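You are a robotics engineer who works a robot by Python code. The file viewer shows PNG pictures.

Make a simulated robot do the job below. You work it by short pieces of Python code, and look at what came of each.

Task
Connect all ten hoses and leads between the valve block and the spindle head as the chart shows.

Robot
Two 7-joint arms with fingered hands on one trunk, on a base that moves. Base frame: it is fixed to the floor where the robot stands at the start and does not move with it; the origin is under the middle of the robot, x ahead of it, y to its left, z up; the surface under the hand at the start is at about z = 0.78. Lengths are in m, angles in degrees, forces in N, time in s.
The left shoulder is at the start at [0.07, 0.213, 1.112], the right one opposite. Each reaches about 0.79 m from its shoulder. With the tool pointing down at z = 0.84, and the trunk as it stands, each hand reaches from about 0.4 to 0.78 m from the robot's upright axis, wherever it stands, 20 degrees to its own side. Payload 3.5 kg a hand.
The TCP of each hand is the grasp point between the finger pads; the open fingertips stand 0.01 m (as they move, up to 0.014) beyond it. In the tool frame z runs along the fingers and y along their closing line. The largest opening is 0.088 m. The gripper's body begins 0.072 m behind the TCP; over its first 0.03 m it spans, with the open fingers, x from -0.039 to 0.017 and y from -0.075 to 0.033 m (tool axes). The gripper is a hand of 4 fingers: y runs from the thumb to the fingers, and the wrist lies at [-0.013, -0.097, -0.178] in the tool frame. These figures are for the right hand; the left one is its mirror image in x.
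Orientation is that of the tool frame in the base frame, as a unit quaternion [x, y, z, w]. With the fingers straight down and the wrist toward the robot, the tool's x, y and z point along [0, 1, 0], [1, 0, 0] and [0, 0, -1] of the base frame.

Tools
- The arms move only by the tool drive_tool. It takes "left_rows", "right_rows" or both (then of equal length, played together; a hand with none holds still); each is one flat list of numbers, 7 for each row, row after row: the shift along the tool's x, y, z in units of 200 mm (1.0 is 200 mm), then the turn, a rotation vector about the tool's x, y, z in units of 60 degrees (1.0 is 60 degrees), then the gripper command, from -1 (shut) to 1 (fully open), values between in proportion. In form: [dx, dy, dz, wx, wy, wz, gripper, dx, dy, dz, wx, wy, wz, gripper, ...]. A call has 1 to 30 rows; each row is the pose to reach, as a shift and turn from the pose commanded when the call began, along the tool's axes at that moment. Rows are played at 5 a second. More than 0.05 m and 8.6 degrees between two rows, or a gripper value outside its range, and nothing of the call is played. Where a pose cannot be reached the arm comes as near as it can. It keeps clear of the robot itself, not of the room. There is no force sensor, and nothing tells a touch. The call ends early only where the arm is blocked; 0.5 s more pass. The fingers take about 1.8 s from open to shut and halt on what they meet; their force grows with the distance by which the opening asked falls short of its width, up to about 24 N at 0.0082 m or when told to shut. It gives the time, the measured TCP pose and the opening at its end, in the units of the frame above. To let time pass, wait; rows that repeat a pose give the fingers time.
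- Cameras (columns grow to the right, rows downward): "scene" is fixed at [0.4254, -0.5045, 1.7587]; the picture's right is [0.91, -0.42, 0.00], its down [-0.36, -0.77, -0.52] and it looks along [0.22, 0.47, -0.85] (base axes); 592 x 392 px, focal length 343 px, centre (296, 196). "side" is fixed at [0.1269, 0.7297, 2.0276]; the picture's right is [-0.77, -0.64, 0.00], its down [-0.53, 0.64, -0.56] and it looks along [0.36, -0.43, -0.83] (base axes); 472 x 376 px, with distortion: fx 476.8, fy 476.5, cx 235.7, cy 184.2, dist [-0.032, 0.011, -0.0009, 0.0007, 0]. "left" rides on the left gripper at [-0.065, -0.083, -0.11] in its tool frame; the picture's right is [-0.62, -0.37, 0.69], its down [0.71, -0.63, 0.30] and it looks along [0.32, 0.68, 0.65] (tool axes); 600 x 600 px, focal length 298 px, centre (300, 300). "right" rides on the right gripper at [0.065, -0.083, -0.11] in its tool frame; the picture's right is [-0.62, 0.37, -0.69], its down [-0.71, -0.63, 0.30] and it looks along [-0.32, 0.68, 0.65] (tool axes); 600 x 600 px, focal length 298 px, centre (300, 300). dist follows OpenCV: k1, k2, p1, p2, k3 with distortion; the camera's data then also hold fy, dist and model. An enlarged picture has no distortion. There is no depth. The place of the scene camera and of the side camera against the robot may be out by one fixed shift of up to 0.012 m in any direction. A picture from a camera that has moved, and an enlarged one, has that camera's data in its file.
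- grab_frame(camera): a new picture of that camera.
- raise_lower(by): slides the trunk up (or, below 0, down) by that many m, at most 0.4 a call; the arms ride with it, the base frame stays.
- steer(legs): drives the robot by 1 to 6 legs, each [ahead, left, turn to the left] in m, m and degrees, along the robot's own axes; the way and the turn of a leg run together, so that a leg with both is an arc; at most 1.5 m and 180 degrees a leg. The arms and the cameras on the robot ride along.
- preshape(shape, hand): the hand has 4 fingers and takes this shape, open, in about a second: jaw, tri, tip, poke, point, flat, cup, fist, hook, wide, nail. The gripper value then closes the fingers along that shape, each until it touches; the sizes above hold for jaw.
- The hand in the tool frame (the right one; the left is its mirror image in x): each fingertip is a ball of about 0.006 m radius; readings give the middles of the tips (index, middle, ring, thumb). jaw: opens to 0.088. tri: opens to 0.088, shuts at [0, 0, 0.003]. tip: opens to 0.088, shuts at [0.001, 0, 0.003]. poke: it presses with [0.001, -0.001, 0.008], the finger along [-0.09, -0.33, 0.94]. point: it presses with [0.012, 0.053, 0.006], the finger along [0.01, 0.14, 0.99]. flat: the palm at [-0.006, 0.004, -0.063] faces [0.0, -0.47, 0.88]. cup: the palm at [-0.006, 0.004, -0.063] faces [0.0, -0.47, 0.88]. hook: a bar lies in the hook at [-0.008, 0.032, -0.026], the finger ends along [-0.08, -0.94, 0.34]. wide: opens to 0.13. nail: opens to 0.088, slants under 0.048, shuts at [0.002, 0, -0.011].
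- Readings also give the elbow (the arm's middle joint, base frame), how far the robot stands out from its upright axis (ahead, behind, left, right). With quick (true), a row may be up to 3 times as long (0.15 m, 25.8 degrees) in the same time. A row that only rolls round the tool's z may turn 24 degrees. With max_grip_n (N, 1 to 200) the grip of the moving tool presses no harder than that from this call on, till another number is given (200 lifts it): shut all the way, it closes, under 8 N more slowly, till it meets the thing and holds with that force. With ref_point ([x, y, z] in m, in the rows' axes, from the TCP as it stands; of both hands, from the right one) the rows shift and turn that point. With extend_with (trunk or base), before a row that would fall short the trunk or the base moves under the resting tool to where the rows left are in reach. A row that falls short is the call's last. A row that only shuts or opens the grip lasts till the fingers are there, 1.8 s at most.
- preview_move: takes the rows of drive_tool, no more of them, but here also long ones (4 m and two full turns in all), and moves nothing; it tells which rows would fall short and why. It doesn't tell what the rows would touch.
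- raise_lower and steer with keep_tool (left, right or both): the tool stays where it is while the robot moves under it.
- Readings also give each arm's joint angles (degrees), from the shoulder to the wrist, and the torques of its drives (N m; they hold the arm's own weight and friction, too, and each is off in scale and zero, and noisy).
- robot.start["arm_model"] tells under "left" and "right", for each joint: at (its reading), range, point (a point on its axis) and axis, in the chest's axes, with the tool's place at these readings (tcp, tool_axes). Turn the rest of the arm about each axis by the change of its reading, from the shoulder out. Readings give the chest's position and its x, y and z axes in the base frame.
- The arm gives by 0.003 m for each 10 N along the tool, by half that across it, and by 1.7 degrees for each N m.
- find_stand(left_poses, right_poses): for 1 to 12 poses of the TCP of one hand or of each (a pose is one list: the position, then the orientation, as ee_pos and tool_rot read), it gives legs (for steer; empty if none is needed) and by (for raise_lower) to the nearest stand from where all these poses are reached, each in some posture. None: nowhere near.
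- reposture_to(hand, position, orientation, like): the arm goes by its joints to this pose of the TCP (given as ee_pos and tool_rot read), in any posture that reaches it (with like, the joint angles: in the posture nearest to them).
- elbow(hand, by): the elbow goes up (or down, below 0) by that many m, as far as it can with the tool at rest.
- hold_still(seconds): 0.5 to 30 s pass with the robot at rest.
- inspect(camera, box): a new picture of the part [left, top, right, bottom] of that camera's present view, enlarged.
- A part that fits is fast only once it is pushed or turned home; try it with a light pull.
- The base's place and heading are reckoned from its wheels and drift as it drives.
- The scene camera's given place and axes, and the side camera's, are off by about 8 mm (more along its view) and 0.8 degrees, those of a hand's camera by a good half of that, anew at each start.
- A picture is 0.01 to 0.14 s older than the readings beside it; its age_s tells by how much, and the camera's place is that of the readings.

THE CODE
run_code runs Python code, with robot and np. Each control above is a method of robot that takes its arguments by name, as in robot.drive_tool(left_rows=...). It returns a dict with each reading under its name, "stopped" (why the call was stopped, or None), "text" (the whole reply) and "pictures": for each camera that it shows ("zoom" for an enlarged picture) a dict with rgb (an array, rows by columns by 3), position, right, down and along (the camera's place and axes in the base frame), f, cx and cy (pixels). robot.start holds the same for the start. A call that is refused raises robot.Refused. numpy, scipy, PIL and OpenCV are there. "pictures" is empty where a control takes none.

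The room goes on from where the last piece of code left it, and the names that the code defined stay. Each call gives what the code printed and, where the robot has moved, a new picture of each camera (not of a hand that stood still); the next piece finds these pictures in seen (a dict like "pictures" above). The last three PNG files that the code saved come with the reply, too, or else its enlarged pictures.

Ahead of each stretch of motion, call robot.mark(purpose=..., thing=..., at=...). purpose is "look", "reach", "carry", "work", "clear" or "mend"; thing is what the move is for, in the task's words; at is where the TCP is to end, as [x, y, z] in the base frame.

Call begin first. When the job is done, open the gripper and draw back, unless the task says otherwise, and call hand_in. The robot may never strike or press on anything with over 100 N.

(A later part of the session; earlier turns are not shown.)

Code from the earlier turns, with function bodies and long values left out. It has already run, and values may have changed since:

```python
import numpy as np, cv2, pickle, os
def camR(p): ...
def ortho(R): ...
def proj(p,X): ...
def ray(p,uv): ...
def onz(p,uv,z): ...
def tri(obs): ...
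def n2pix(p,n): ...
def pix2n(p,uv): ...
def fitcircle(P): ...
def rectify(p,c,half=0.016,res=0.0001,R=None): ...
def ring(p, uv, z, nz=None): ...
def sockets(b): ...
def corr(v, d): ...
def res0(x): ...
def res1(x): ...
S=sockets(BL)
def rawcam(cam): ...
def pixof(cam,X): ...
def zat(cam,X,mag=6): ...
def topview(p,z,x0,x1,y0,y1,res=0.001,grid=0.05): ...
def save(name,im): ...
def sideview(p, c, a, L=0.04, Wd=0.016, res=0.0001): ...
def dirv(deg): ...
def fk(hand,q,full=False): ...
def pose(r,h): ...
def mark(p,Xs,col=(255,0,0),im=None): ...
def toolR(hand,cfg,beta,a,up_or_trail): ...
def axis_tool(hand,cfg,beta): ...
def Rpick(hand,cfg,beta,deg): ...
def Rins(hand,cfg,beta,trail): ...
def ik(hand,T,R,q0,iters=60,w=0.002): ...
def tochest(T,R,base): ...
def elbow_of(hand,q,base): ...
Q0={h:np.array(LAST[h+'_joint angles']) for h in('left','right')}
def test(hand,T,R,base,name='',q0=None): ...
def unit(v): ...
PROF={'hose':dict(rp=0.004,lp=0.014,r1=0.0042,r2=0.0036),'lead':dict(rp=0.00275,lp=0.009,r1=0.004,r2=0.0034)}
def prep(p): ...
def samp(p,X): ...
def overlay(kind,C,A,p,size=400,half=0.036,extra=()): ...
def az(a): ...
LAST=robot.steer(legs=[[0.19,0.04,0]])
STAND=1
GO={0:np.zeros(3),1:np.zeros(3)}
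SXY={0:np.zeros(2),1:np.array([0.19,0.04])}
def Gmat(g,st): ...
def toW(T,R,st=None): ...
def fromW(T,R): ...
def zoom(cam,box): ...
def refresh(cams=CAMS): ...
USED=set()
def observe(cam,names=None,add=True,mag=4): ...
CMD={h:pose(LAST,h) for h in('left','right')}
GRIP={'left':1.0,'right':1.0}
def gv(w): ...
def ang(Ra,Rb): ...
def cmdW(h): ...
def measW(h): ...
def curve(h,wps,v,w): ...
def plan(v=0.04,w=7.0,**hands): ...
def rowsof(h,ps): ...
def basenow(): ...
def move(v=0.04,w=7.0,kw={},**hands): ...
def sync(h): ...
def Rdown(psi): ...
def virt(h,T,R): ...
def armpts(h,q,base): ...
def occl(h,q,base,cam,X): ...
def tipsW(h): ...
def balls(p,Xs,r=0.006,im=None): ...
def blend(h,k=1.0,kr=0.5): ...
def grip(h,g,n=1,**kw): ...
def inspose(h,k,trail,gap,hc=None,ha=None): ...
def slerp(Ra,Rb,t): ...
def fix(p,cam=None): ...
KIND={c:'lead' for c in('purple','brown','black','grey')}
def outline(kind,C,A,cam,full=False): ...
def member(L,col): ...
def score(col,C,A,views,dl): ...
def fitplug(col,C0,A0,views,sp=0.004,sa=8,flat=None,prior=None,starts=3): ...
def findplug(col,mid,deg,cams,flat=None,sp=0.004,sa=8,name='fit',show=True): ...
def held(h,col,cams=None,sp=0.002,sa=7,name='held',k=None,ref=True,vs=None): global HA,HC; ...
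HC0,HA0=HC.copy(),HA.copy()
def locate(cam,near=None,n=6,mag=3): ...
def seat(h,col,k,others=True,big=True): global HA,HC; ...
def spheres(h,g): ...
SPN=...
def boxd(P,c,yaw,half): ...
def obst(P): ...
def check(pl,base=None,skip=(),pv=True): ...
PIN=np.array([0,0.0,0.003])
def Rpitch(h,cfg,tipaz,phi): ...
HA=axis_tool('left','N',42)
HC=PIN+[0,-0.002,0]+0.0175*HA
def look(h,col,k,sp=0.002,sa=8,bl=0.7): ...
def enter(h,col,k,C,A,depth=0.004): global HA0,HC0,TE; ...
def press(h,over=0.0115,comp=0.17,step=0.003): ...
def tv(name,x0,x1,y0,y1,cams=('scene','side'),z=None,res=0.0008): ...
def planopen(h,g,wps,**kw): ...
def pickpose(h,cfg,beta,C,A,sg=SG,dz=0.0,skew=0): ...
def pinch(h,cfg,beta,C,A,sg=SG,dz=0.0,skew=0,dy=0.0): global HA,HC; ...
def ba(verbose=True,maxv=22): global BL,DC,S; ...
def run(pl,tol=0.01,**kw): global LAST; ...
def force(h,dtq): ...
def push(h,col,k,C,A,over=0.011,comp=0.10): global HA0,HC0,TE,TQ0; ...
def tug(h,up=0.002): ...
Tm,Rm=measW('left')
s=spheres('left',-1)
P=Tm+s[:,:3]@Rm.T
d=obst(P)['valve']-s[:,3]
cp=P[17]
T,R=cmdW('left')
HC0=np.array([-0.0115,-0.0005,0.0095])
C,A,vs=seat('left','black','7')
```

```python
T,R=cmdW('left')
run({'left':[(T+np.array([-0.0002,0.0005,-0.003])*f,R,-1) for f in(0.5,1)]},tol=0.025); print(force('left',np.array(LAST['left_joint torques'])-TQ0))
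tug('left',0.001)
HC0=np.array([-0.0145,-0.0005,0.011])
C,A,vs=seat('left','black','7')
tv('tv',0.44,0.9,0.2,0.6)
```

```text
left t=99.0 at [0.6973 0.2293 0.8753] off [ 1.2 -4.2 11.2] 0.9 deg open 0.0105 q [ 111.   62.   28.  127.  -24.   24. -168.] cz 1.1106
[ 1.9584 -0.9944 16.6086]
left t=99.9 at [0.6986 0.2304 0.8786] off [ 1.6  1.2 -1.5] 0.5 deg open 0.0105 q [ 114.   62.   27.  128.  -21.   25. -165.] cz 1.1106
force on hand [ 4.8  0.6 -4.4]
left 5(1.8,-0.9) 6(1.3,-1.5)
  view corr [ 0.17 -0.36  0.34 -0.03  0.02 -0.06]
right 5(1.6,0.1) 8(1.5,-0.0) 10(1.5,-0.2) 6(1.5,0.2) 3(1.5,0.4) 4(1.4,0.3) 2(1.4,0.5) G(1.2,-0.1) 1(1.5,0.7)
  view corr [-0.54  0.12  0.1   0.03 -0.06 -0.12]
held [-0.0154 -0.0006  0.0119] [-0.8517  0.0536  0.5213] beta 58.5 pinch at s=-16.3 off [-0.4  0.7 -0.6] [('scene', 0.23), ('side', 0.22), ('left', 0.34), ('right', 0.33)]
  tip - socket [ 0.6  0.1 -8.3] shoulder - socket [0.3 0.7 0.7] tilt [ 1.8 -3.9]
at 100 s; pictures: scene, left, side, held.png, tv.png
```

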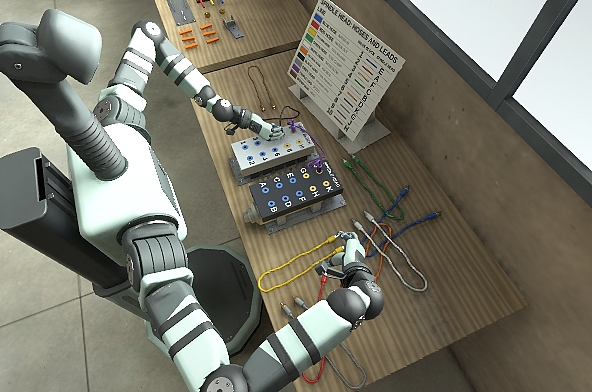

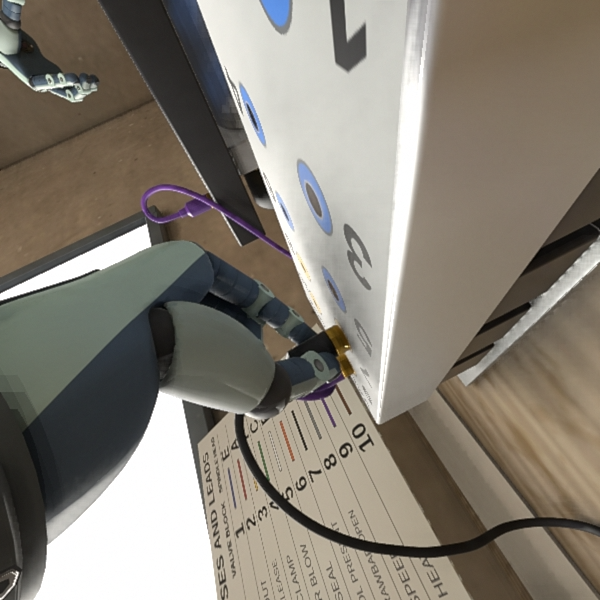

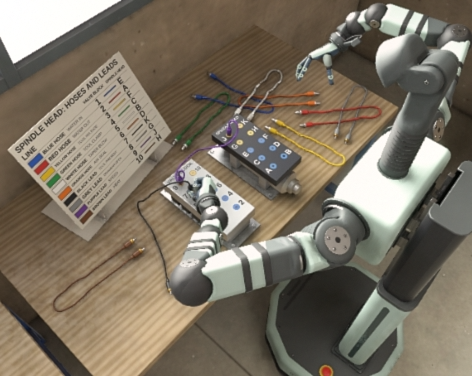

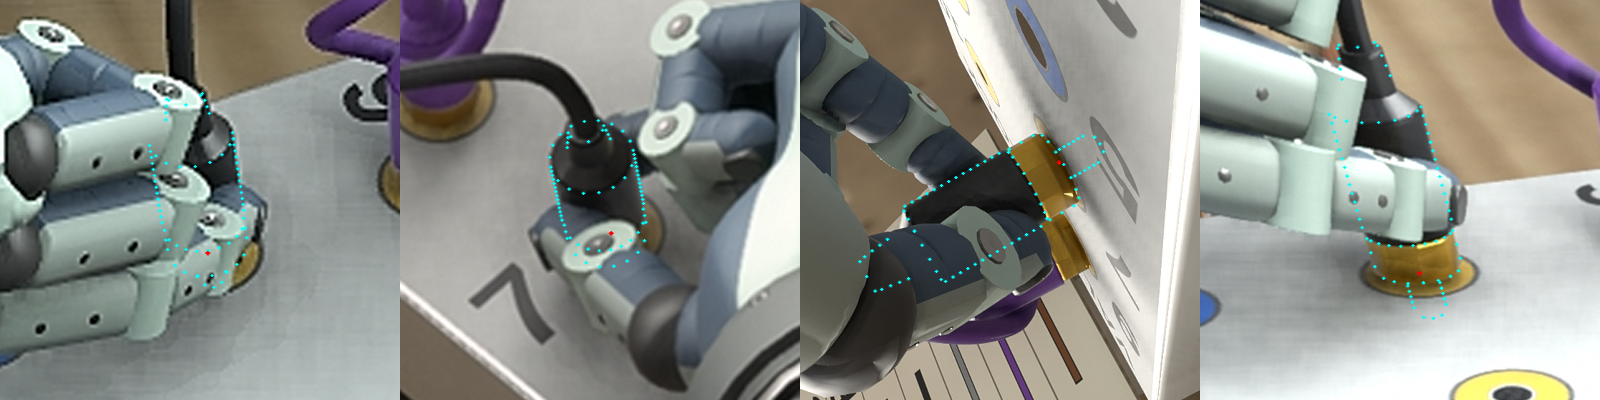

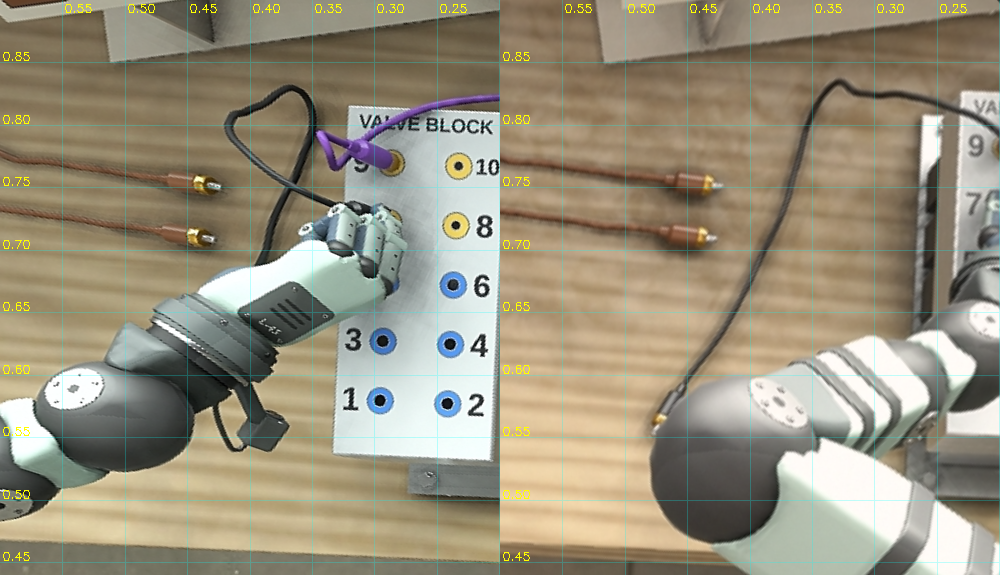

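```python
USED.add('7')
def static(h,T,R,base,name,g=-1,skip=(),q0=None):
    best=None
    for qq in ([Q0[h]] if q0 is None else [q0]):
        q,e,m=ik(h,*tochest(np.array(T),R,base),qq,iters=50)
    s=spheres(h,g); P=T+s[:,:3]@R.T; el=elbow_of(h,q,base); wr=P[16]; P=np.vstack([P,wr+(el-wr)*0.25,wr+(el-wr)*0.6,el]); r=np.r_[s[:,3],0.05,0.05,0.06]; cl={}
    for k,d in obst(P).items():
        dd=(d-r).copy()
        if k in('table','valve','spindle'): dd[[0,1,8,9]]=1
        j=np.argmin(dd)
        if dd[j]<0.022 and k not in skip: cl[k]=(round(float(dd[j])*1000),SPN[j])
    print('%-22s'%name,np.round(q).astype(int),'e %.3f m %.0f'%(e,m),cl); return q
def insT(h,cfg,be,k,tr,gap=0.0): 
    R=Rins(h,cfg,be,tr); return S[k]+[0,0,0.018+gap]-R@PIN,R
b0=basenow(); M=np.array([0.577,0.463,0.788])
for be,d in((45,147),(45,137),(40,137),(52,147)): R_=Rpick('left','N',be,d); static('left',M-R_@PIN,R_,b0,'pick N %d %d'%(be,d),g=-0.4)
for b in(b0,[0.12,-0.06,0,1.11],[0.19,-0.12,0,1.11]):
    for be in(35,45):
        for tr in(140,155,170): static('left',*insT('left','N',be,'K',tr),b,'K N%d tr%d y%.2f'%(be,tr,b[1]))
```

```text
pick N 45 147          [108  -1  -2  99  54 -14  29] e 0.000 m 22 {'valve': (22, 'cam')}
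pick N 45 137          [110   0   0 105  56  -3  27] e 0.000 m 23 {'valve': (12, 'cam')}
pick N 40 137          [107  -2   0 102  59  -7  25] e 0.000 m 21 {'table': (11, 'cam'), 'valve': (10, 'cam')}
pick N 52 147          [112   2  -3 104  50  -8  34] e 0.000 m 25 {}
K N35 tr140 y0.04      [123 -21  53  90  68  11  81] e 0.000 m 2 {'pJ': (3, 'mpip')}
K N35 tr155 y0.04      [116 -22  56  75  82   4  86] e 0.041 m 0 {'pJ': (9, 'mpip')}
K N35 tr170 y0.04      [113 -22  50  59  84  -8  89] e 0.109 m 0 {'pJ': (18, 'mpip')}
K N45 tr140 y0.04      [121 -20  52  96  69  23  93] e 0.000 m 3 {'spindle': (19, 'rpip'), 'pJ': (2, 'mpip')}
K N45 tr155 y0.04      [114 -22  57  81  84  16  98] e 0.029 m 0 {'spindle': (19, 'rpip'), 'pJ': (10, 'mpip')}
K N45 tr170 y0.04      [112 -22  51  66  84   1 102] e 0.106 m 0 {'spindle': (19, 'rpip'), 'pJ': (20, 'ipip')}
K N35 tr140 y-0.06     [121  -4  46  91  57  17  66] e 0.000 m 19 {'pJ': (3, 'mpip')}
K N35 tr155 y-0.06     [119 -14  44  81  67   7  79] e 0.000 m 9 {'pJ': (9, 'mpip')}
K N35 tr170 y-0.06     [116 -22  38  65  74  -9  86] e 0.021 m 0 {'pJ': (18, 'mpip')}
K N45 tr140 y-0.06     [119  -1  45  97  55  30  73] e 0.000 m 22 {'spindle': (19, 'rpip'), 'pJ': (2, 'mpip')}
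K N45 tr155 y-0.06     [117 -12  46  87  69  19  90] e 0.000 m 11 {'spindle': (19, 'rpip'), 'pJ': (10, 'mpip')}
K N45 tr170 y-0.06     [116 -22  39  73  75   2  98] e 0.015 m 0 {'spindle': (19, 'rpip'), 'pJ': (20, 'ipip')}
K N35 tr140 y-0.12     [131   1  40 117  55  24  80] e 0.000 m 24 {'pJ': (3, 'mpip')}
K N35 tr155 y-0.12     [129  -8  42 110  66  12  96] e 0.000 m 15 {'pJ': (9, 'mpip')}
K N35 tr170 y-0.12     [129 -17  40 101  69  -4 106] e 0.000 m 6 {'pJ': (18, 'mpip')}
K N45 tr140 y-0.12     [128   2  38 121  56  38  89] e 0.000 m 23 {'spindle': (19, 'rpip'), 'pJ': (2, 'mpip')}
K N45 tr155 y-0.12     [127  -9  40 115  68  23 109] e 0.000 m 14 {'spindle': (19, 'rpip'), 'pJ': (10, 'mpip')}
K N45 tr170 y-0.12     [129 -21  38 106  69   4 120] e 0.000 m 2 {'spindle': (19, 'rpip'), 'pJ': (20, 'ipip')}
at 100 s; pictures: none, as the robot has not moved
```

```python
Q0['right']=np.array([125,20,30,100,10,0,-60.]); Q0['left']=np.array([125,20,10,100,-10,0,-60.])
for b in([0.19,0.2,0,1.11],[0.17,0.23,0,1.06]):
    print(b)
    R_=Rpick('right','P',50,147); static('right',M-R_@PIN,R_,b,'R pick black',g=-0.4)
    for k,trs in(('K',(170,190,210)),('8',(170,190)),('G',(170,190))):
        for tr in trs: static('right',*insT('right','P',52,k,tr),b,'R %s P tr%d'%(k,tr))
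    R_=Rpick('right','P',50,105); static('right',np.array([0.472,-0.293,0.788]),R_,b,'R pick grey',g=-0.4)
    R_=Rpick('right','P',50,45); static('right',np.array([0.613,-0.257,0.788]),R_,b,'R pick red',g=-0.4)
    R_=Rpick('left','P',50,-95); static('left',np.array([0.757,0.443,0.788]),R_,b,'L pick brown',g=-0.4)
    for k,trs in(('10',(180,200,215)),('H',(165,180,195))):
        for tr in trs: static('left',*insT('left','P',52,k,tr),b,'L %s P tr%d'%(k,tr))
```

```text
[0.19, 0.2, 0, 1.11]
R pick black           [ 80 -11  67  64  16 -16 -48] e 0.000 m 12 {'table': (13, 'rdip')}
R K P tr170            [ 139   46    4  121  -21   13 -138] e 0.000 m 23 {'pJ': (15, 'mpip')}
R K P tr190            [ 136   45    0  109  -31  -14 -145] e 0.000 m 27 {}
R K P tr210            [ 127   43    3   92  -41  -39 -146] e 0.000 m 26 {}
R 8 P tr170            [ 119   15   35  124   -2   48 -111] e 0.000 m 20 {'p7': (15, 'mpip')}
R 8 P tr190            [ 119   22   26  119  -23   23 -137] e 0.000 m 25 {'spindle': (-17, 'cam')}
R G P tr170            [ 137   46   10  132  -17   26 -140] e 0.000 m 12 {'spindle': (16, 'cam')}
R G P tr190            [ 139   44    2  123  -27   -3 -149] e 0.000 m 21 {}
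R pick grey            [140  78 -43  72 -54 -55 -42] e 0.000 m 30 {'table': (11, 'rdip')}
R pick red             [137  63 -34 109 -40  21 -18] e 0.000 m 33 {'table': (11, 'rdip')}
L pick brown           [102  47  24  82 -20 -15 -28] e 0.000 m 62 {'table': (11, 'rdip')}
L 10 P tr180           [ 118    9   32  109  -11   32 -116] e 0.000 m 32 {'valve': (17, 'cam'), 'p9': (21, 'tip'), 'p7': (8, 'tmcp')}
L 10 P tr200           [113   4  49 108  28  47 -85] e 0.000 m 27 {'valve': (16, 'cam'), 'p7': (19, 'tmcp')}
L 10 P tr215           [108  -4  59 100  61  48 -59] e 0.000 m 19 {'valve': (16, 'cam')}
L H P tr165            [ 104   -6   65   90   15   23 -121] e 0.000 m 17 {}
L H P tr180            [ 100  -11   74   88   33   38 -110] e 0.000 m 12 {'spindle': (17, 'cam')}
L H P tr195            [ 96 -21  80  78  53  47 -95] e 0.000 m 2 {'spindle': (16, 'cam')}
[0.17, 0.23, 0, 1.06]
R pick black           [ 91  -5  63  73  12 -19 -40] e 0.000 m 18 {'table': (13, 'rdip')}
R K P tr170            [ 149   48    3  116  -14    2 -133] e 0.000 m 21 {'pJ': (15, 'mpip')}
R K P tr190            [ 143   47    0  103  -27  -24 -140] e 0.000 m 27 {}
R K P tr210            [ 131   47    7   84  -38  -50 -140] e 0.000 m 32 {}
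R 8 P tr170            [ 129   22   33  125    1   38 -110] e 0.000 m 19 {'p7': (15, 'mpip')}
R 8 P tr190            [ 129   28   25  119  -18   13 -133] e 0.000 m 25 {'spindle': (-17, 'cam')}
R G P tr170            [ 150   51   10  129   -6   14 -133] e 0.000 m 15 {'spindle': (16, 'cam')}
R G P tr190            [ 149   47    1  118  -21  -13 -143] e 0.000 m 21 {}
R pick grey            [146  78 -43  62 -62 -63 -27] e 0.000 m 22 {'table': (11, 'rdip')}
R pick red             [141  52 -42 106 -42  16  -5] e 0.000 m 29 {'table': (11, 'rdip')}
L pick brown           [109  44  25  85 -15 -14 -24] e 0.000 m 59 {'table': (11, 'rdip')}
L 10 P tr180           [ 123    7   38  105   -1   25 -108] e 0.000 m 30 {'valve': (17, 'cam'), 'p9': (21, 'tip'), 'p7': (8, 'tmcp')}
L 10 P tr200           [118   2  54 102  34  38 -82] e 0.000 m 25 {'valve': (16, 'cam'), 'p7': (19, 'tmcp')}
L 10 P tr215           [113  -7  63  92  61  39 -64] e 0.000 m 16 {'valve': (16, 'cam')}
L H P tr165            [ 109  -11   68   80   19   14 -117] e 0.000 m 12 {}
L H P tr180            [ 108  -18   74   77   35   27 -105] e 0.000 m 5 {'spindle': (17, 'cam')}
L H P tr195            [ 100  -22   86   65   54   41 -102] e 0.036 m 0 {'spindle': (16, 'cam')}
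at 100 s; pictures: none, as the robot has not moved
```

```python
Rpark=Rpick('left','P',50,-120); Tpark=np.array([0.70,0.57,0.99]); b1=[0.19,0.2,0,1.11]
print(proj(virt('left',Tpark,Rpark),np.array([S[k] for k in('10','7','1','J','K','B')]+[M])).round().tolist()); static('left',Tpark,Rpark,b1,'park')
T,R=cmdW('left'); go=gv(0.028)
wps=[(T-0.03*R[:,2]+[0,0,0.008],R,go,0.02),(T-0.06*R[:,2]+[0,0.01,0.06],R),(Tpark-[0,0.16,0],Rpark)]
check(planopen('left',go,wps))
robot.mark(purpose='clear',thing='black lead plug in valve block 7',at=[float(x) for x in wps[-1][0]])
grip('left',go); move(left=wps)
def steer(a,l,t=0,**kw):
    global LAST,STAND
    LAST=robot.steer(legs=[[a,l,t]],**kw); print(LAST['stopped'],LAST['robot x, y, heading'])
    new=STAND+1; SXY[new]=np.array(LAST['robot x, y, heading'][:2]); C,t_=Gmat(GO[STAND],STAND); o=np.r_[SXY[new],0]
    GO[new]=np.r_[(C@o+t_-o)[:2],GO[STAND][2]]; STAND=new
    for h in('left','right'): sync(h)
    refresh()
    for h in('left','right'): blend(h)
robot.mark(purpose='reach',thing='second black lead plug',at=[float(x) for x in M])
steer(0,0.16)
LAST=robot.preshape(shape='tip',hand='right'); refresh()
observe('left'); observe('right'); ba()
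bk2=findplug('black',M,147,['scene','side','left'],name='bk2',sp=0.005,sa=10)
```

```text
[[451.0, 209.0], [469.0, 233.0], [591.0, 265.0], [495.0, 146.0], [504.0, 136.0], [638.0, 149.0], [504.0, 456.0]]
park                   [132  56  13  67 -15 -70 -35] e 0.000 m 38 {}
left 22 rows; margin (0, 4) err 0.0042 end q [122.  59.  45.  60.  45. -69. -80.] {'valve': (13.5, 'ttip', 0), 'p9': (34.7, 'itip', 0), 'p7': (3.5, 'ttip', 0)}
every row is in reach
left t=102.1 at [0.6959 0.2283 0.8802] off [-1.1 -0.9  0.1] 0.1 deg open 0.025 q [ 114.   62.   28.  128.  -21.   25. -165.] cz 1.1102
left t=106.8 at [0.6987 0.4099 0.9896] off [-1.3 -0.1 -0.4] 0.3 deg open 0.025 q [127.  59.  36.  65.  33. -69. -70.] cz 1.109
None [0.189, 0.1988, -0.2]
left 3(-0.6,-0.2) 4(-0.7,-0.1) 5(-0.6,-0.3) 6(-0.7,-0.2) E(-0.9,0.1) F(-1.0,0.3) G(-0.9,-0.0) H(-1.1,0.3)
right 1(1.3,-1.2) 2(1.2,-1.2) 3(1.3,-1.2) 4(1.2,-1.3) 5(1.3,-1.3) 6(1.2,-1.3) 8(1.1,-1.4) 10(1.2,-1.4) A(0.9,-1.2) B(0.8,-1.2) C(0.8,-1.2) D(0.7,-1.3) E(0.8,-1.3) F(0.7,-1.3) G(0.8,-1.3) H(0.7,-1.4) K(0.7,-1.4)
ba: rms 0.14 valve shift [0.1 0.  0.1] z 0.8602914035822902 odo [-0.76  0.98 -0.08] left [0.4 1.6 2.1]| right [ 1.9 -2.3  3.7] last [-0.25 -0.29 -0.27 -0.02 -0.06 -0.05]
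bk2 shoulder [0.5587 0.4731 0.7876] dir 148.5 slope 0.0 [('scene', 0.49), ('side', 0.41), ('left', 0.53)]
at 110 s; pictures: scene, right, left, side, bk2.png
```

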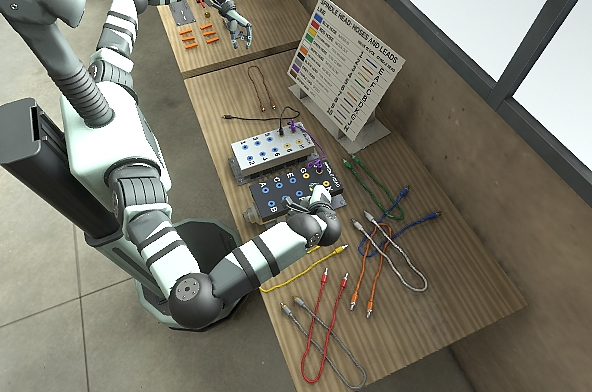

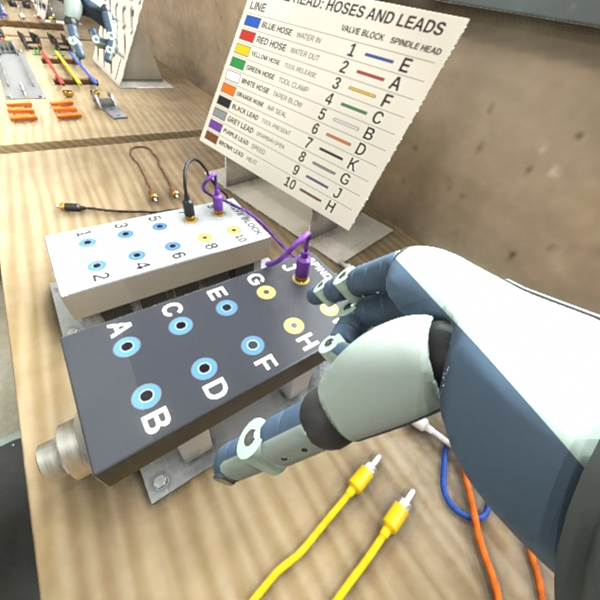

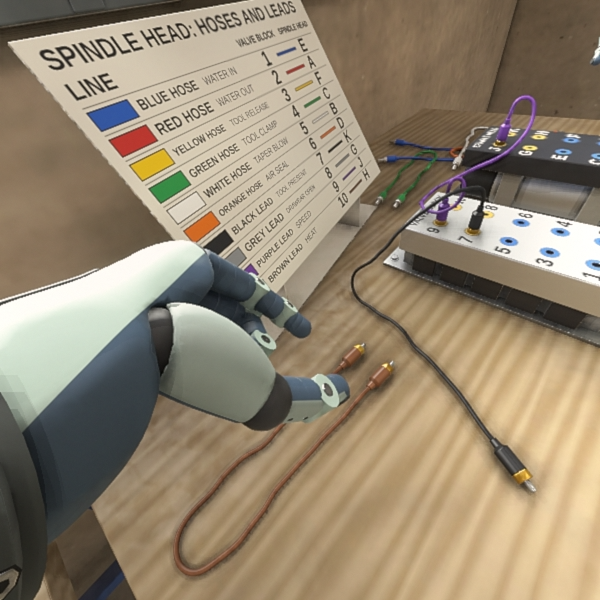

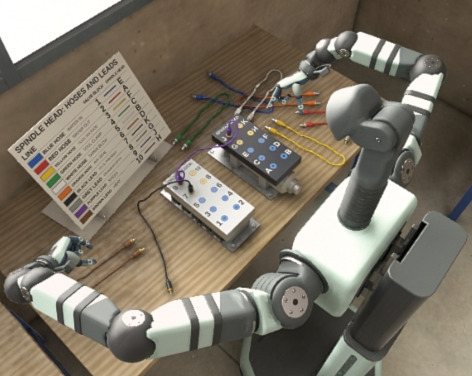

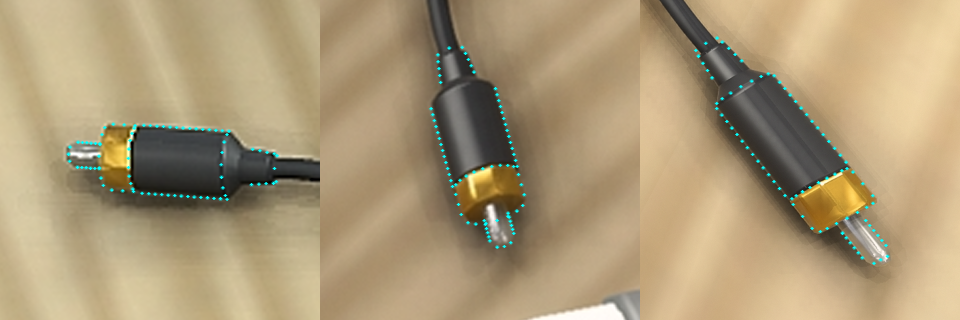

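```python
Tp,Rp=pickpose('right','P',48,*bk2)
T,R=cmdW('right')
wps=[([0.59,0.15,1.0],slerp(R,Rp,0.4),gv(0.04)),(Tp+[0,-0.04,0.13],Rp,gv(0.03)),(Tp+[0,0,0.035],Rp)]
pl=plan(right=wps); check(pl); check(plan(right=wps+[(Tp,Rp)]))
```

```text
right 17 rows; margin (13, 16) err 0.0000 end q [ 85. -10.  66.  67.  14. -20. -43.] {}
every row is in reach
right 18 rows; margin (11, 17) err 0.0000 end q [ 80. -12.  66.  61.  14. -21. -48.] {'table': (1.7, 'itip', 17), 'valve': (24.9, 'wrist', 17)}
every row is in reach
at 110 s; pictures: scene, side
```

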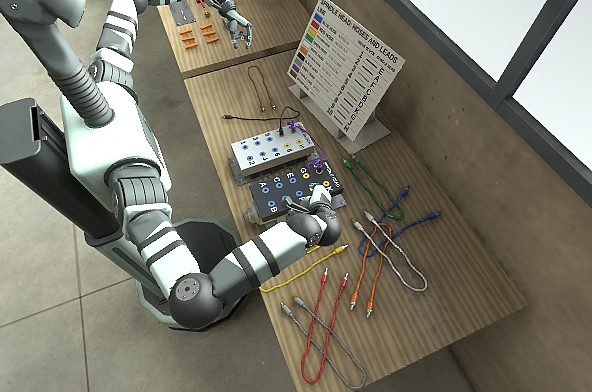

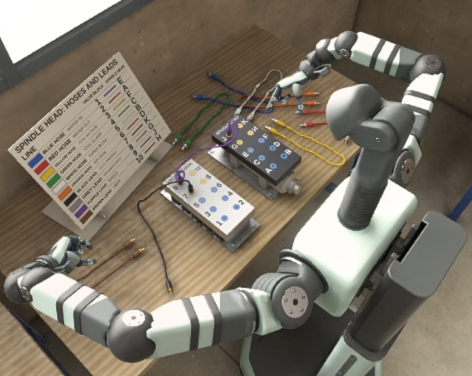

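```python
run(pl); refresh(); print(blend('right'),np.array(LAST['right_fingertips']))
bk2b=findplug('black',bk2[0]-0.016*bk2[1],bk2[1],['right'],flat=bk2[0][2],name='bk2',sp=0.002,sa=3)
tw=tipsW('right'); save('bl',np.hstack([balls(fix(zat('left',tw.mean(0),4)),tw),balls(fix(zat('right',tw.mean(0),4)),tw)]))
```

```text
right t=114.1 at [0.5738 0.4598 0.8232] off [-2.  -2.9 -1.6] 0.2 deg open 0.0296 q [ 93. -12.  53.  70.  -1. -19. -30.] cz 1.1074
[0.7989 0.8982 0.338 ] [[ 0.      0.0209  0.0037]
 [-0.0066 -0.0035 -0.0398]
 [-0.0207 -0.0058 -0.0466]
 [ 0.0005 -0.0209  0.0023]]
bk2 shoulder [0.5598 0.473  0.7876] dir 148.2 slope 0.0 [('right', 0.37)]
at 114 s; pictures: scene, right, side, bk2.png, bl.png
```

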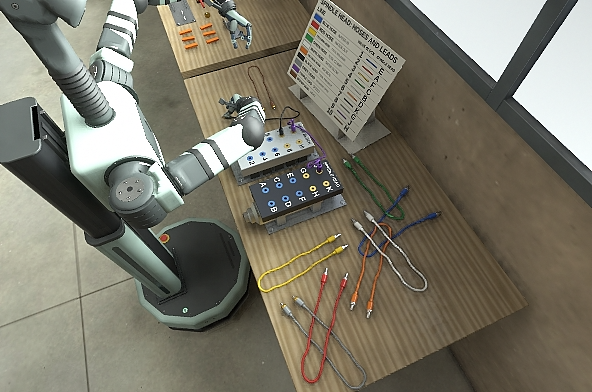

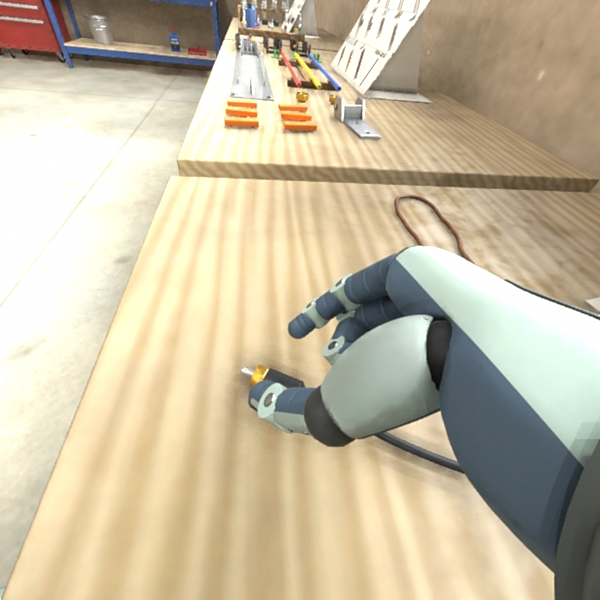

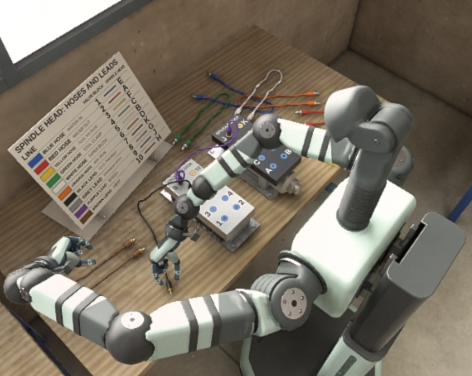

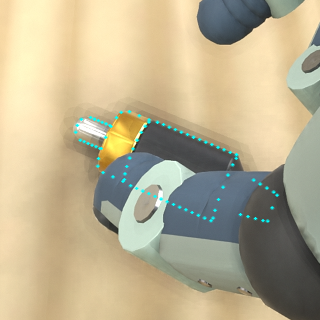

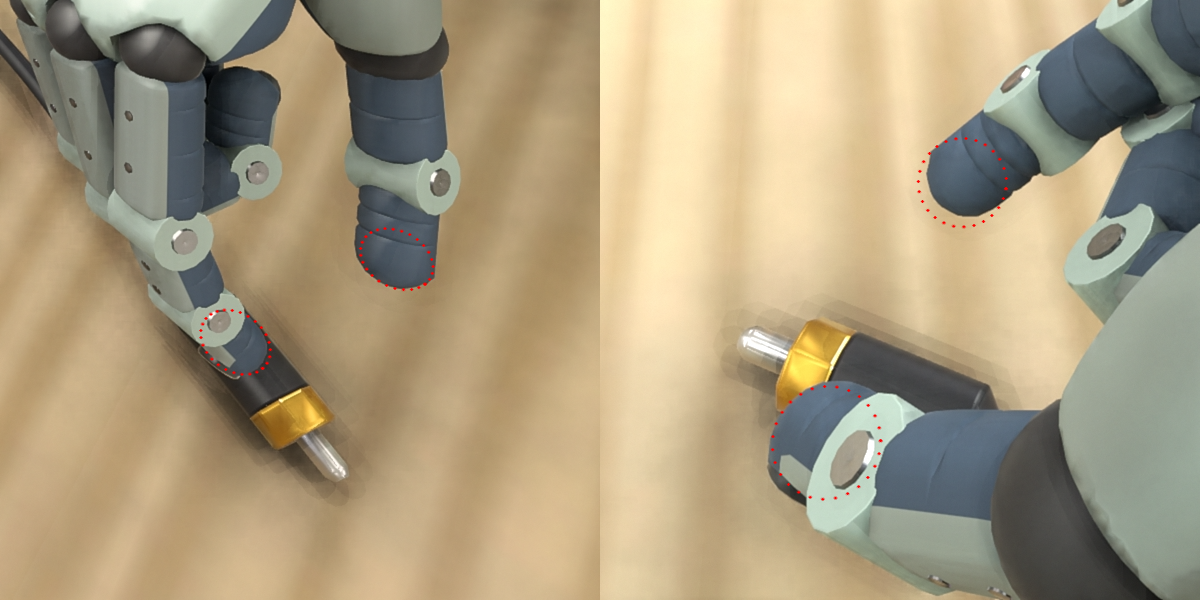

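```python
C0=(bk2[0]+bk2b[0])/2
Tp,Rp=pinch('right','P',48,C0,bk2[1],sg=0.0195,dz=0.0003)
Ti,Ri=inspose('right','K',190,0.032)
robot.mark(purpose='carry',thing='second black lead plug to spindle head K',at=[float(x) for x in inspose('right','K',190,0)[0]])
wps=[(Tp+[0.004,-0.002,0.035],Rp,None,0.02),([0.66,0.42,0.95],Rpitch('right','P',145,62)),([0.79,0.34,0.99],Rpitch('right','P',140,85)),([0.83,0.21,0.995],Rpitch('right','P',150,105)),([0.825,0.07,0.995],Rpitch('right','P',172,122)),([0.785,-0.025,0.985],Rpitch('right','P',187,134)),(Ti+[0.008,0,0.012],Ri),(Ti,Ri)]
pl=plan(right=wps,v=0.035); check(pl)
```

```text
right t=115.3 at [0.5772 0.4613 0.7907] off [-0.4 -0.5  0.6] 0.1 deg open 0.0296 q [ 88. -14.  51.  64.  -2. -21. -32.] cz 1.1074
right t=117.0 at [0.5773 0.4613 0.7909] off [-0.3 -0.5  0.8] 0.1 deg open 0.0063 q [ 88. -14.  51.  64.  -2. -21. -32.] cz 1.1074
[[ 0.0008  0.008   0.0028]
 [-0.0004 -0.0119  0.0028]]
right 25 rows; margin (10, 0) err 0.0000 end q [ 141.   56.   16.  109.   -6.  -21. -145.] {'table': (7.6, 'itip', 0), 'valve': (28.8, 'wrist', 0), 'pJ': (31.1, 'itip', 24)}
every row is in reach
at 117 s; pictures: scene, right, side
```

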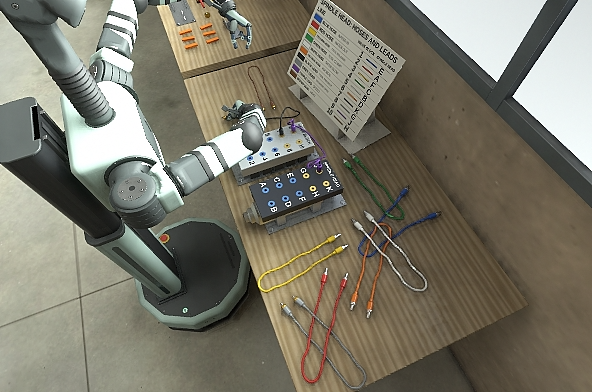

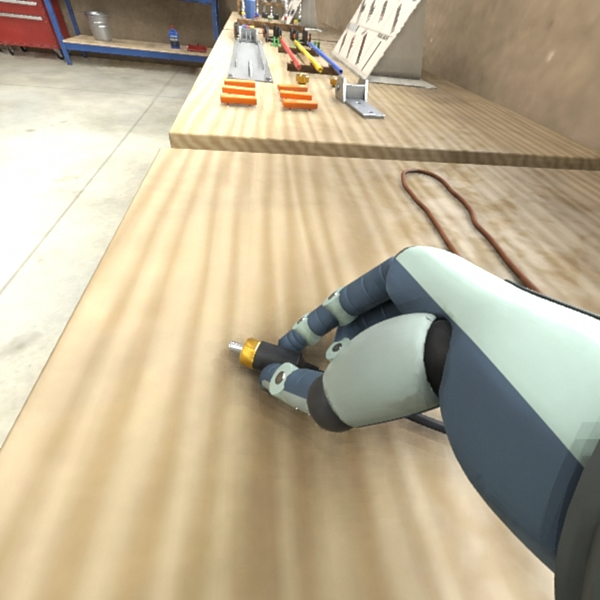

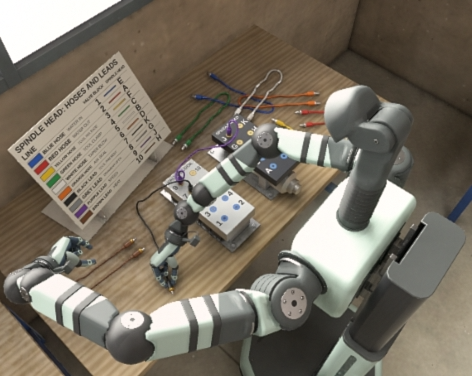

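```python
move(right=wps[:5],v=0.035)
refresh(); a=zoom('scene',[240,80,380,200]); b=zoom('left',[360,40,600,280]); c=zoom('side',[130,90,280,230])
```

```text
right t=121.5 at [0.8258 0.0705 0.9965] off [0.8 0.5 1.5] 0.3 deg open 0.0063 q [136.  17.  16.  86. -14. -21. -91.] cz 1.1092
at 123 s; pictures: scene, right, side, 534_zoom.png, 535_zoom.png, 536_zoom.png
```

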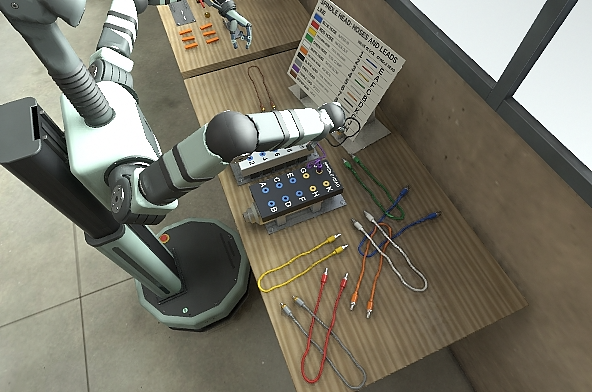

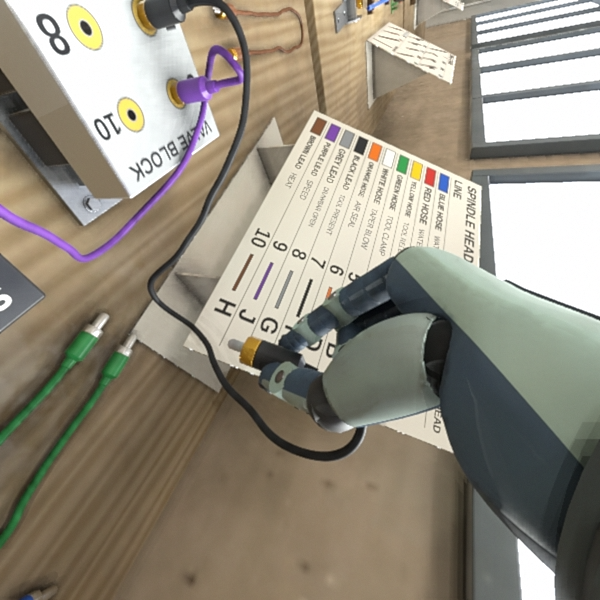

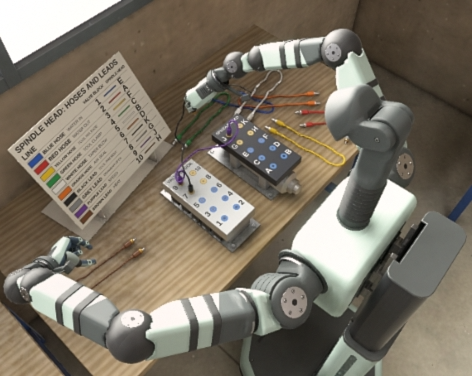

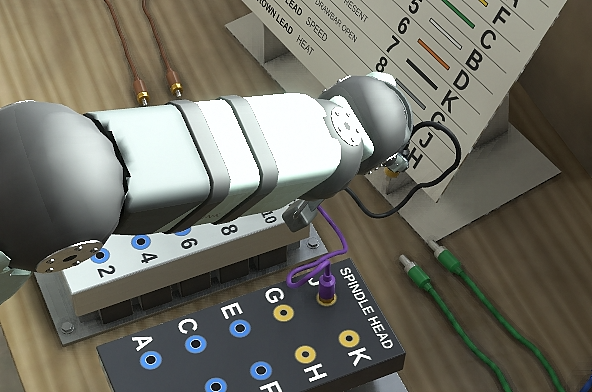

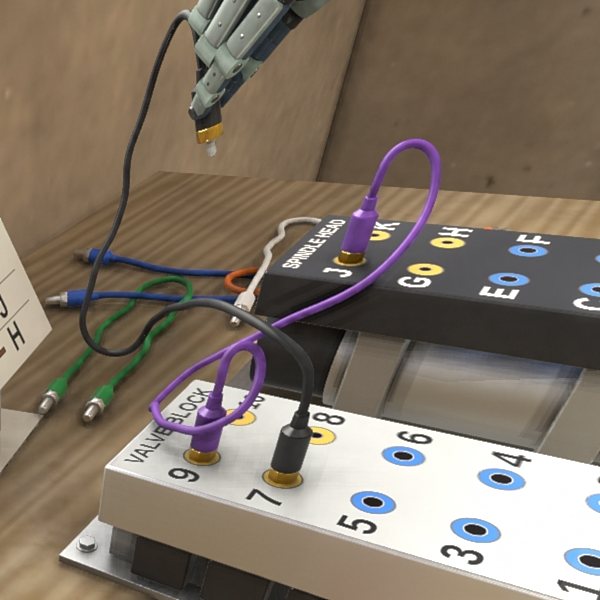

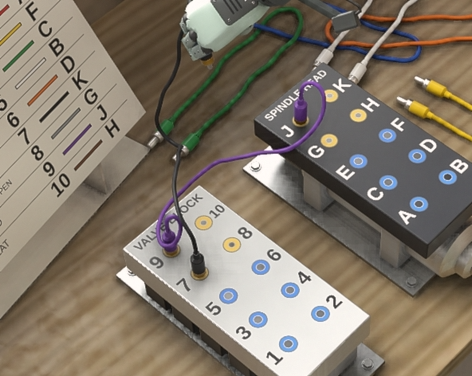

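```python
pl=plan(right=[([0.785,-0.02,0.98],Rpitch('right','P',186,134)),(Ti+[0.008,0,0.012],Ri),(Ti,Ri)],v=0.035); check(pl,pv=False); run(pl)
C,A,vs=look('right','black','K',sa=10)
```

```text
right 6 rows; margin (27, 4) err 0.0000 end q [ 143.   39.   -3.  108.  -31.  -19. -135.] {'pJ': (31.1, 'itip', 5)}
right t=124.3 at [ 0.7302 -0.0322  0.9509] off [ 1.  -0.8  1.5] 0.3 deg open 0.0063 q [ 143.   38.   -5.  108.  -34.  -18. -134.] cz 1.1098
left H(-0.4,3.7) G(-0.4,3.3) F(-0.1,3.7) E(-0.1,3.2) 6(0.1,1.8)
  view corr [ 0.16 -0.02 -0.16  0.02  0.04 -0.12]
right K(-1.3,0.3) H(-1.3,0.3) G(-1.3,0.2) F(-1.2,0.3) E(-1.2,0.2)
  view corr [-0.24  1.2   0.33 -0.01 -0.01  0.01]
held [ 0.0144 -0.0011  0.0164] [0.7818 0.0785 0.6186] beta 51.6 pinch at s=-19.6 off [ 1.1  0.7 -1.5] [('scene', 0.24), ('side', 0.21), ('left', 0.41), ('right', 0.43)]
  tip - socket [ 0.6  0.9 23.5] shoulder - socket [ 1.3  0.3 32.5] tilt [-4.4  3.7]
at 126 s; pictures: scene, right, side, held.png
```

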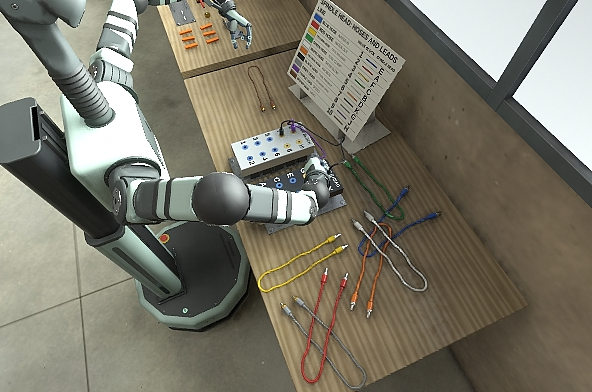

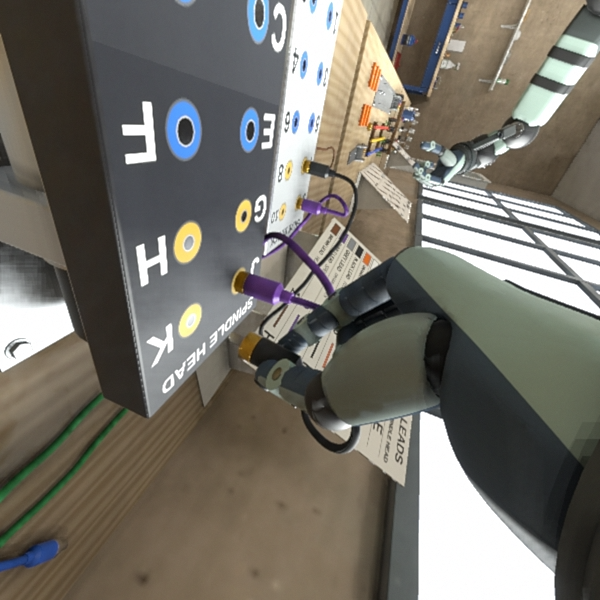

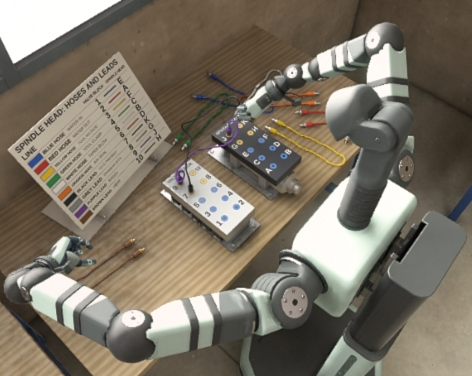

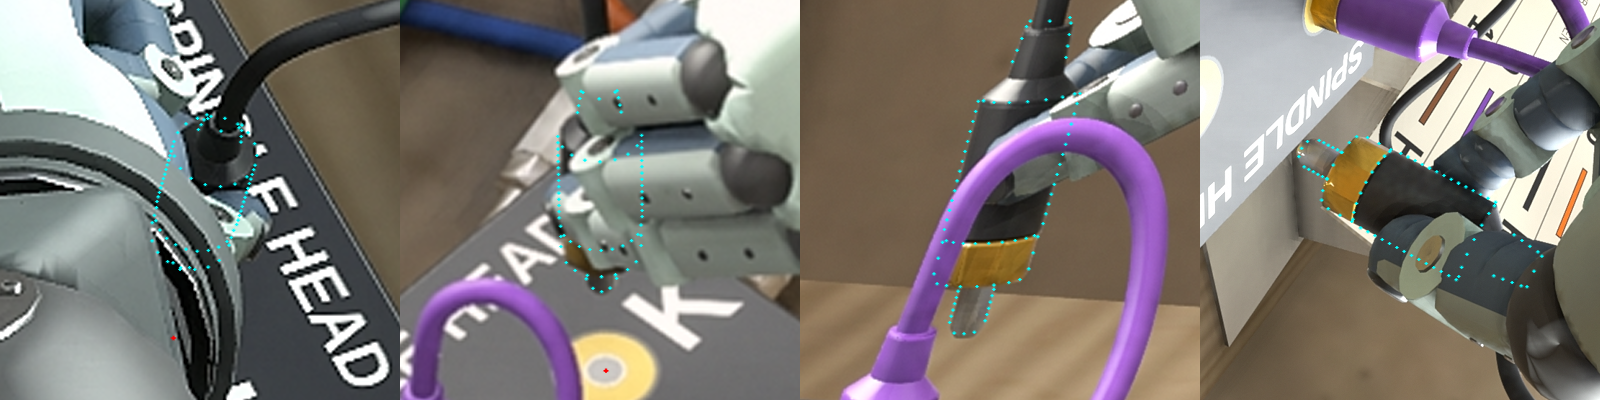

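```python
def lower(h,col,k,trail,gap=None):
    gap=PROF[KIND[col]]['lp']+0.003 if gap is None else gap
    pl=plan(v=0.012,w=4,**{h:[inspose(h,k,trail,gap)]}); check(pl,pv=False); run(pl)
    return look(h,col,k,sp=0.001,sa=4,bl=0)
C,A,vs=lower('right','black','K',190)
```

```text
right 3 rows; margin (29, 0) err 0.0000 end q [ 139.   36.   -6.  108.  -36.  -15. -143.] {'spindle': (24.6, 'itip', 2), 'pJ': (25.9, 'itip', 2)}
right t=127.5 at [ 0.7281 -0.0319  0.9298] off [ 1.3 -1.1  0.2] 0.3 deg open 0.0055 q [ 140.   38.   -6.  109.  -34.  -16. -144.] cz 1.1097
left G(-0.4,3.1) E(-0.1,3.1) 6(0.1,1.7)
  view corr [ 0.11 -0.02 -0.13  0.02  0.04 -0.11]
right K(-1.0,-0.2) H(-1.2,-0.3) G(-1.2,-0.1) F(-1.3,-0.3) E(-1.3,-0.2)
  view corr [-0.2   0.73  1.2  -0.03 -0.03  0.02]
held [ 0.0162 -0.0021  0.0157] [0.7806 0.0608 0.6221] beta 51.4 pinch at s=-24.4 off [-0.8  0.5  1. ] [('scene', 0.19), ('side', 0.19), ('left', 0.3), ('right', 0.19)]
  tip - socket [-1.3 -1.7  2.1] shoulder - socket [-1.4 -1.5 11.1] tilt [ 0.4 -0.9]
at 130 s; pictures: scene, right, side, held.png
```

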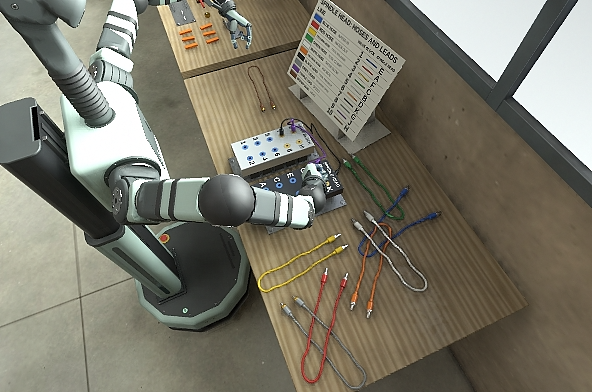

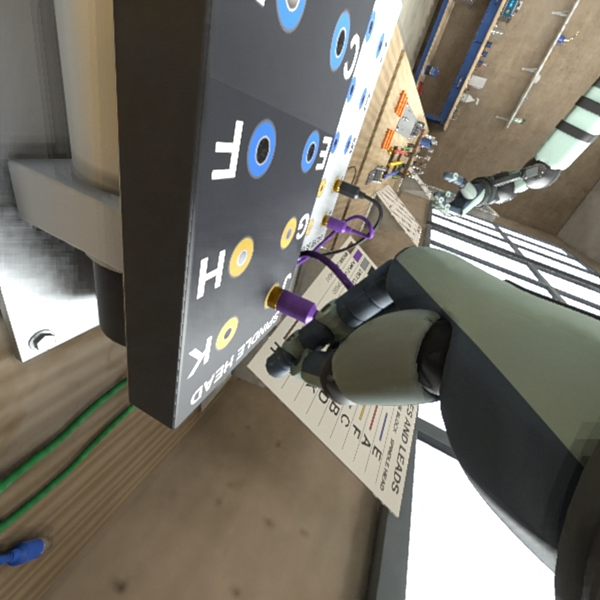

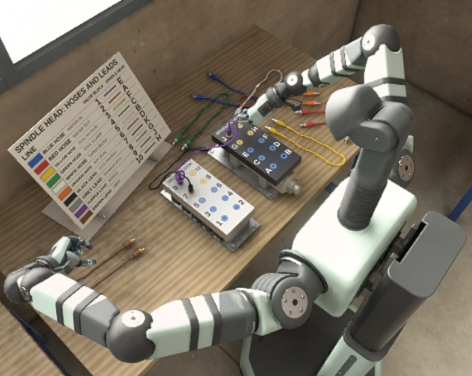

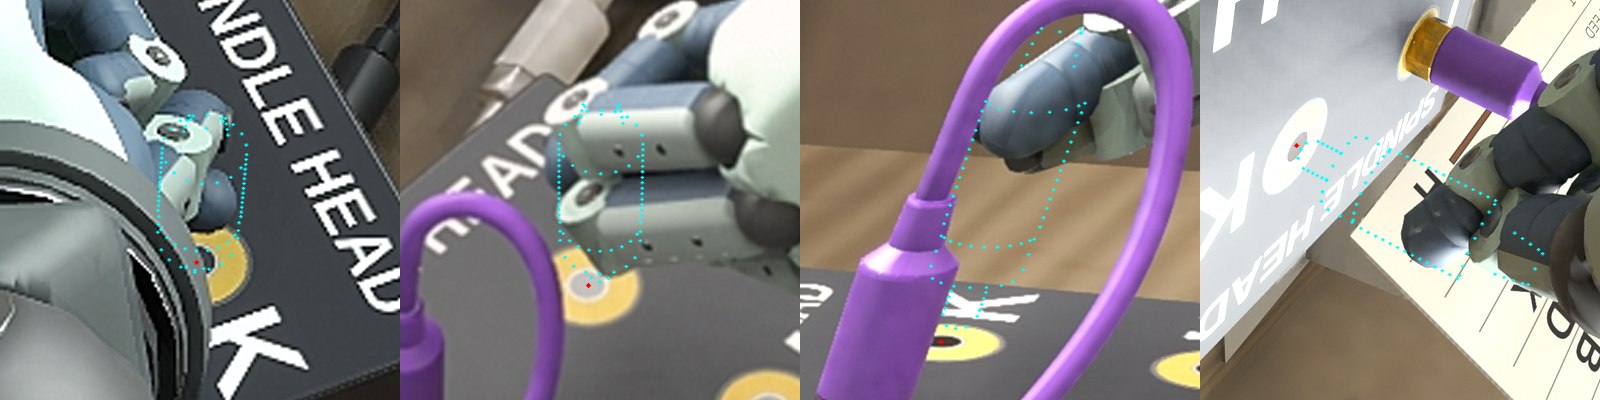

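```python
print(LAST['right_fingertips'])
a=zoom('scene',[290,110,400,210]); b=zoom('left',[370,60,530,220]); c=zoom('side',[140,95,260,200])
```

```text
[[0.0022, 0.0036, 0.0018], [-0.0064, -0.0026, -0.0491], [-0.0211, -0.0024, -0.0561], [-0.0095, -0.0099, 0.0012]]
at 130 s; pictures: 566_zoom.png, 567_zoom.png, 568_zoom.png
```

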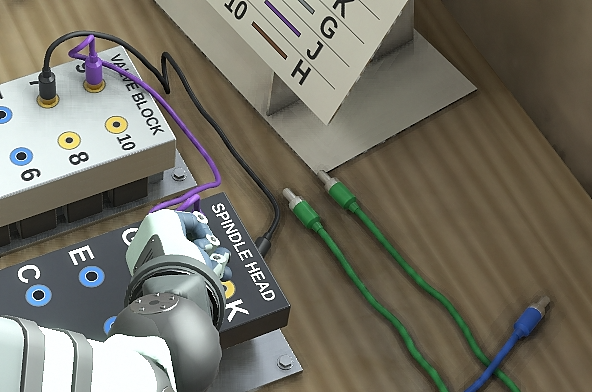

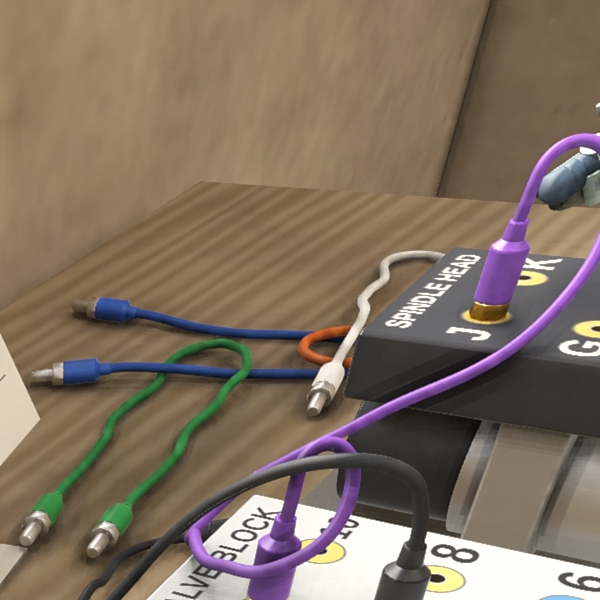

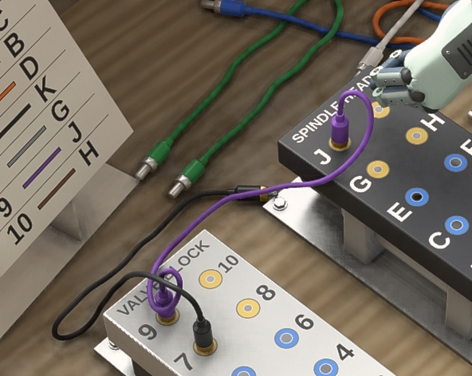

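```python
fa,fb,fc=fix(a),fix(b),fix(c)
print(onz(fc,(248,193),0.7877),onz(fa,(263,246),0.7877))
m0=onz(fc,(248,193),0.7877)
bk3=findplug('black',m0,-125,['scene','side'],name='bk3',sp=0.003,sa=10)
print('bight',tri([(fa,(165,90)),(fc,(56,332))]),tri([(fa,(168,54)),(fc,(56,332))]))
print('purple kink',tri([(fa,(218,182)),(fc,(218,200))]))
tv('tv',0.66,0.96,-0.08,0.42,res=0.0007)
```

```text
[0.8188 0.0492 0.7877] [0.8234 0.0516 0.7877]
bk3 shoulder [0.8063 0.0342 0.7801] dir -111.3 slope -16.0 [('scene', 0.34), ('side', 0.37)]
bight (array([0.8423, 0.2657, 0.7745]), [0.009245343275319368, 0.009245343275319366]) (array([0.8396, 0.2759, 0.8036]), [0.0031926013070276748, 0.0031926013070277055])
purple kink (array([0.8029, 0.0996, 0.8377]), [0.0024433246445039972, 0.0024433246445037973])
at 130 s; pictures: bk3.png, tv.png
```

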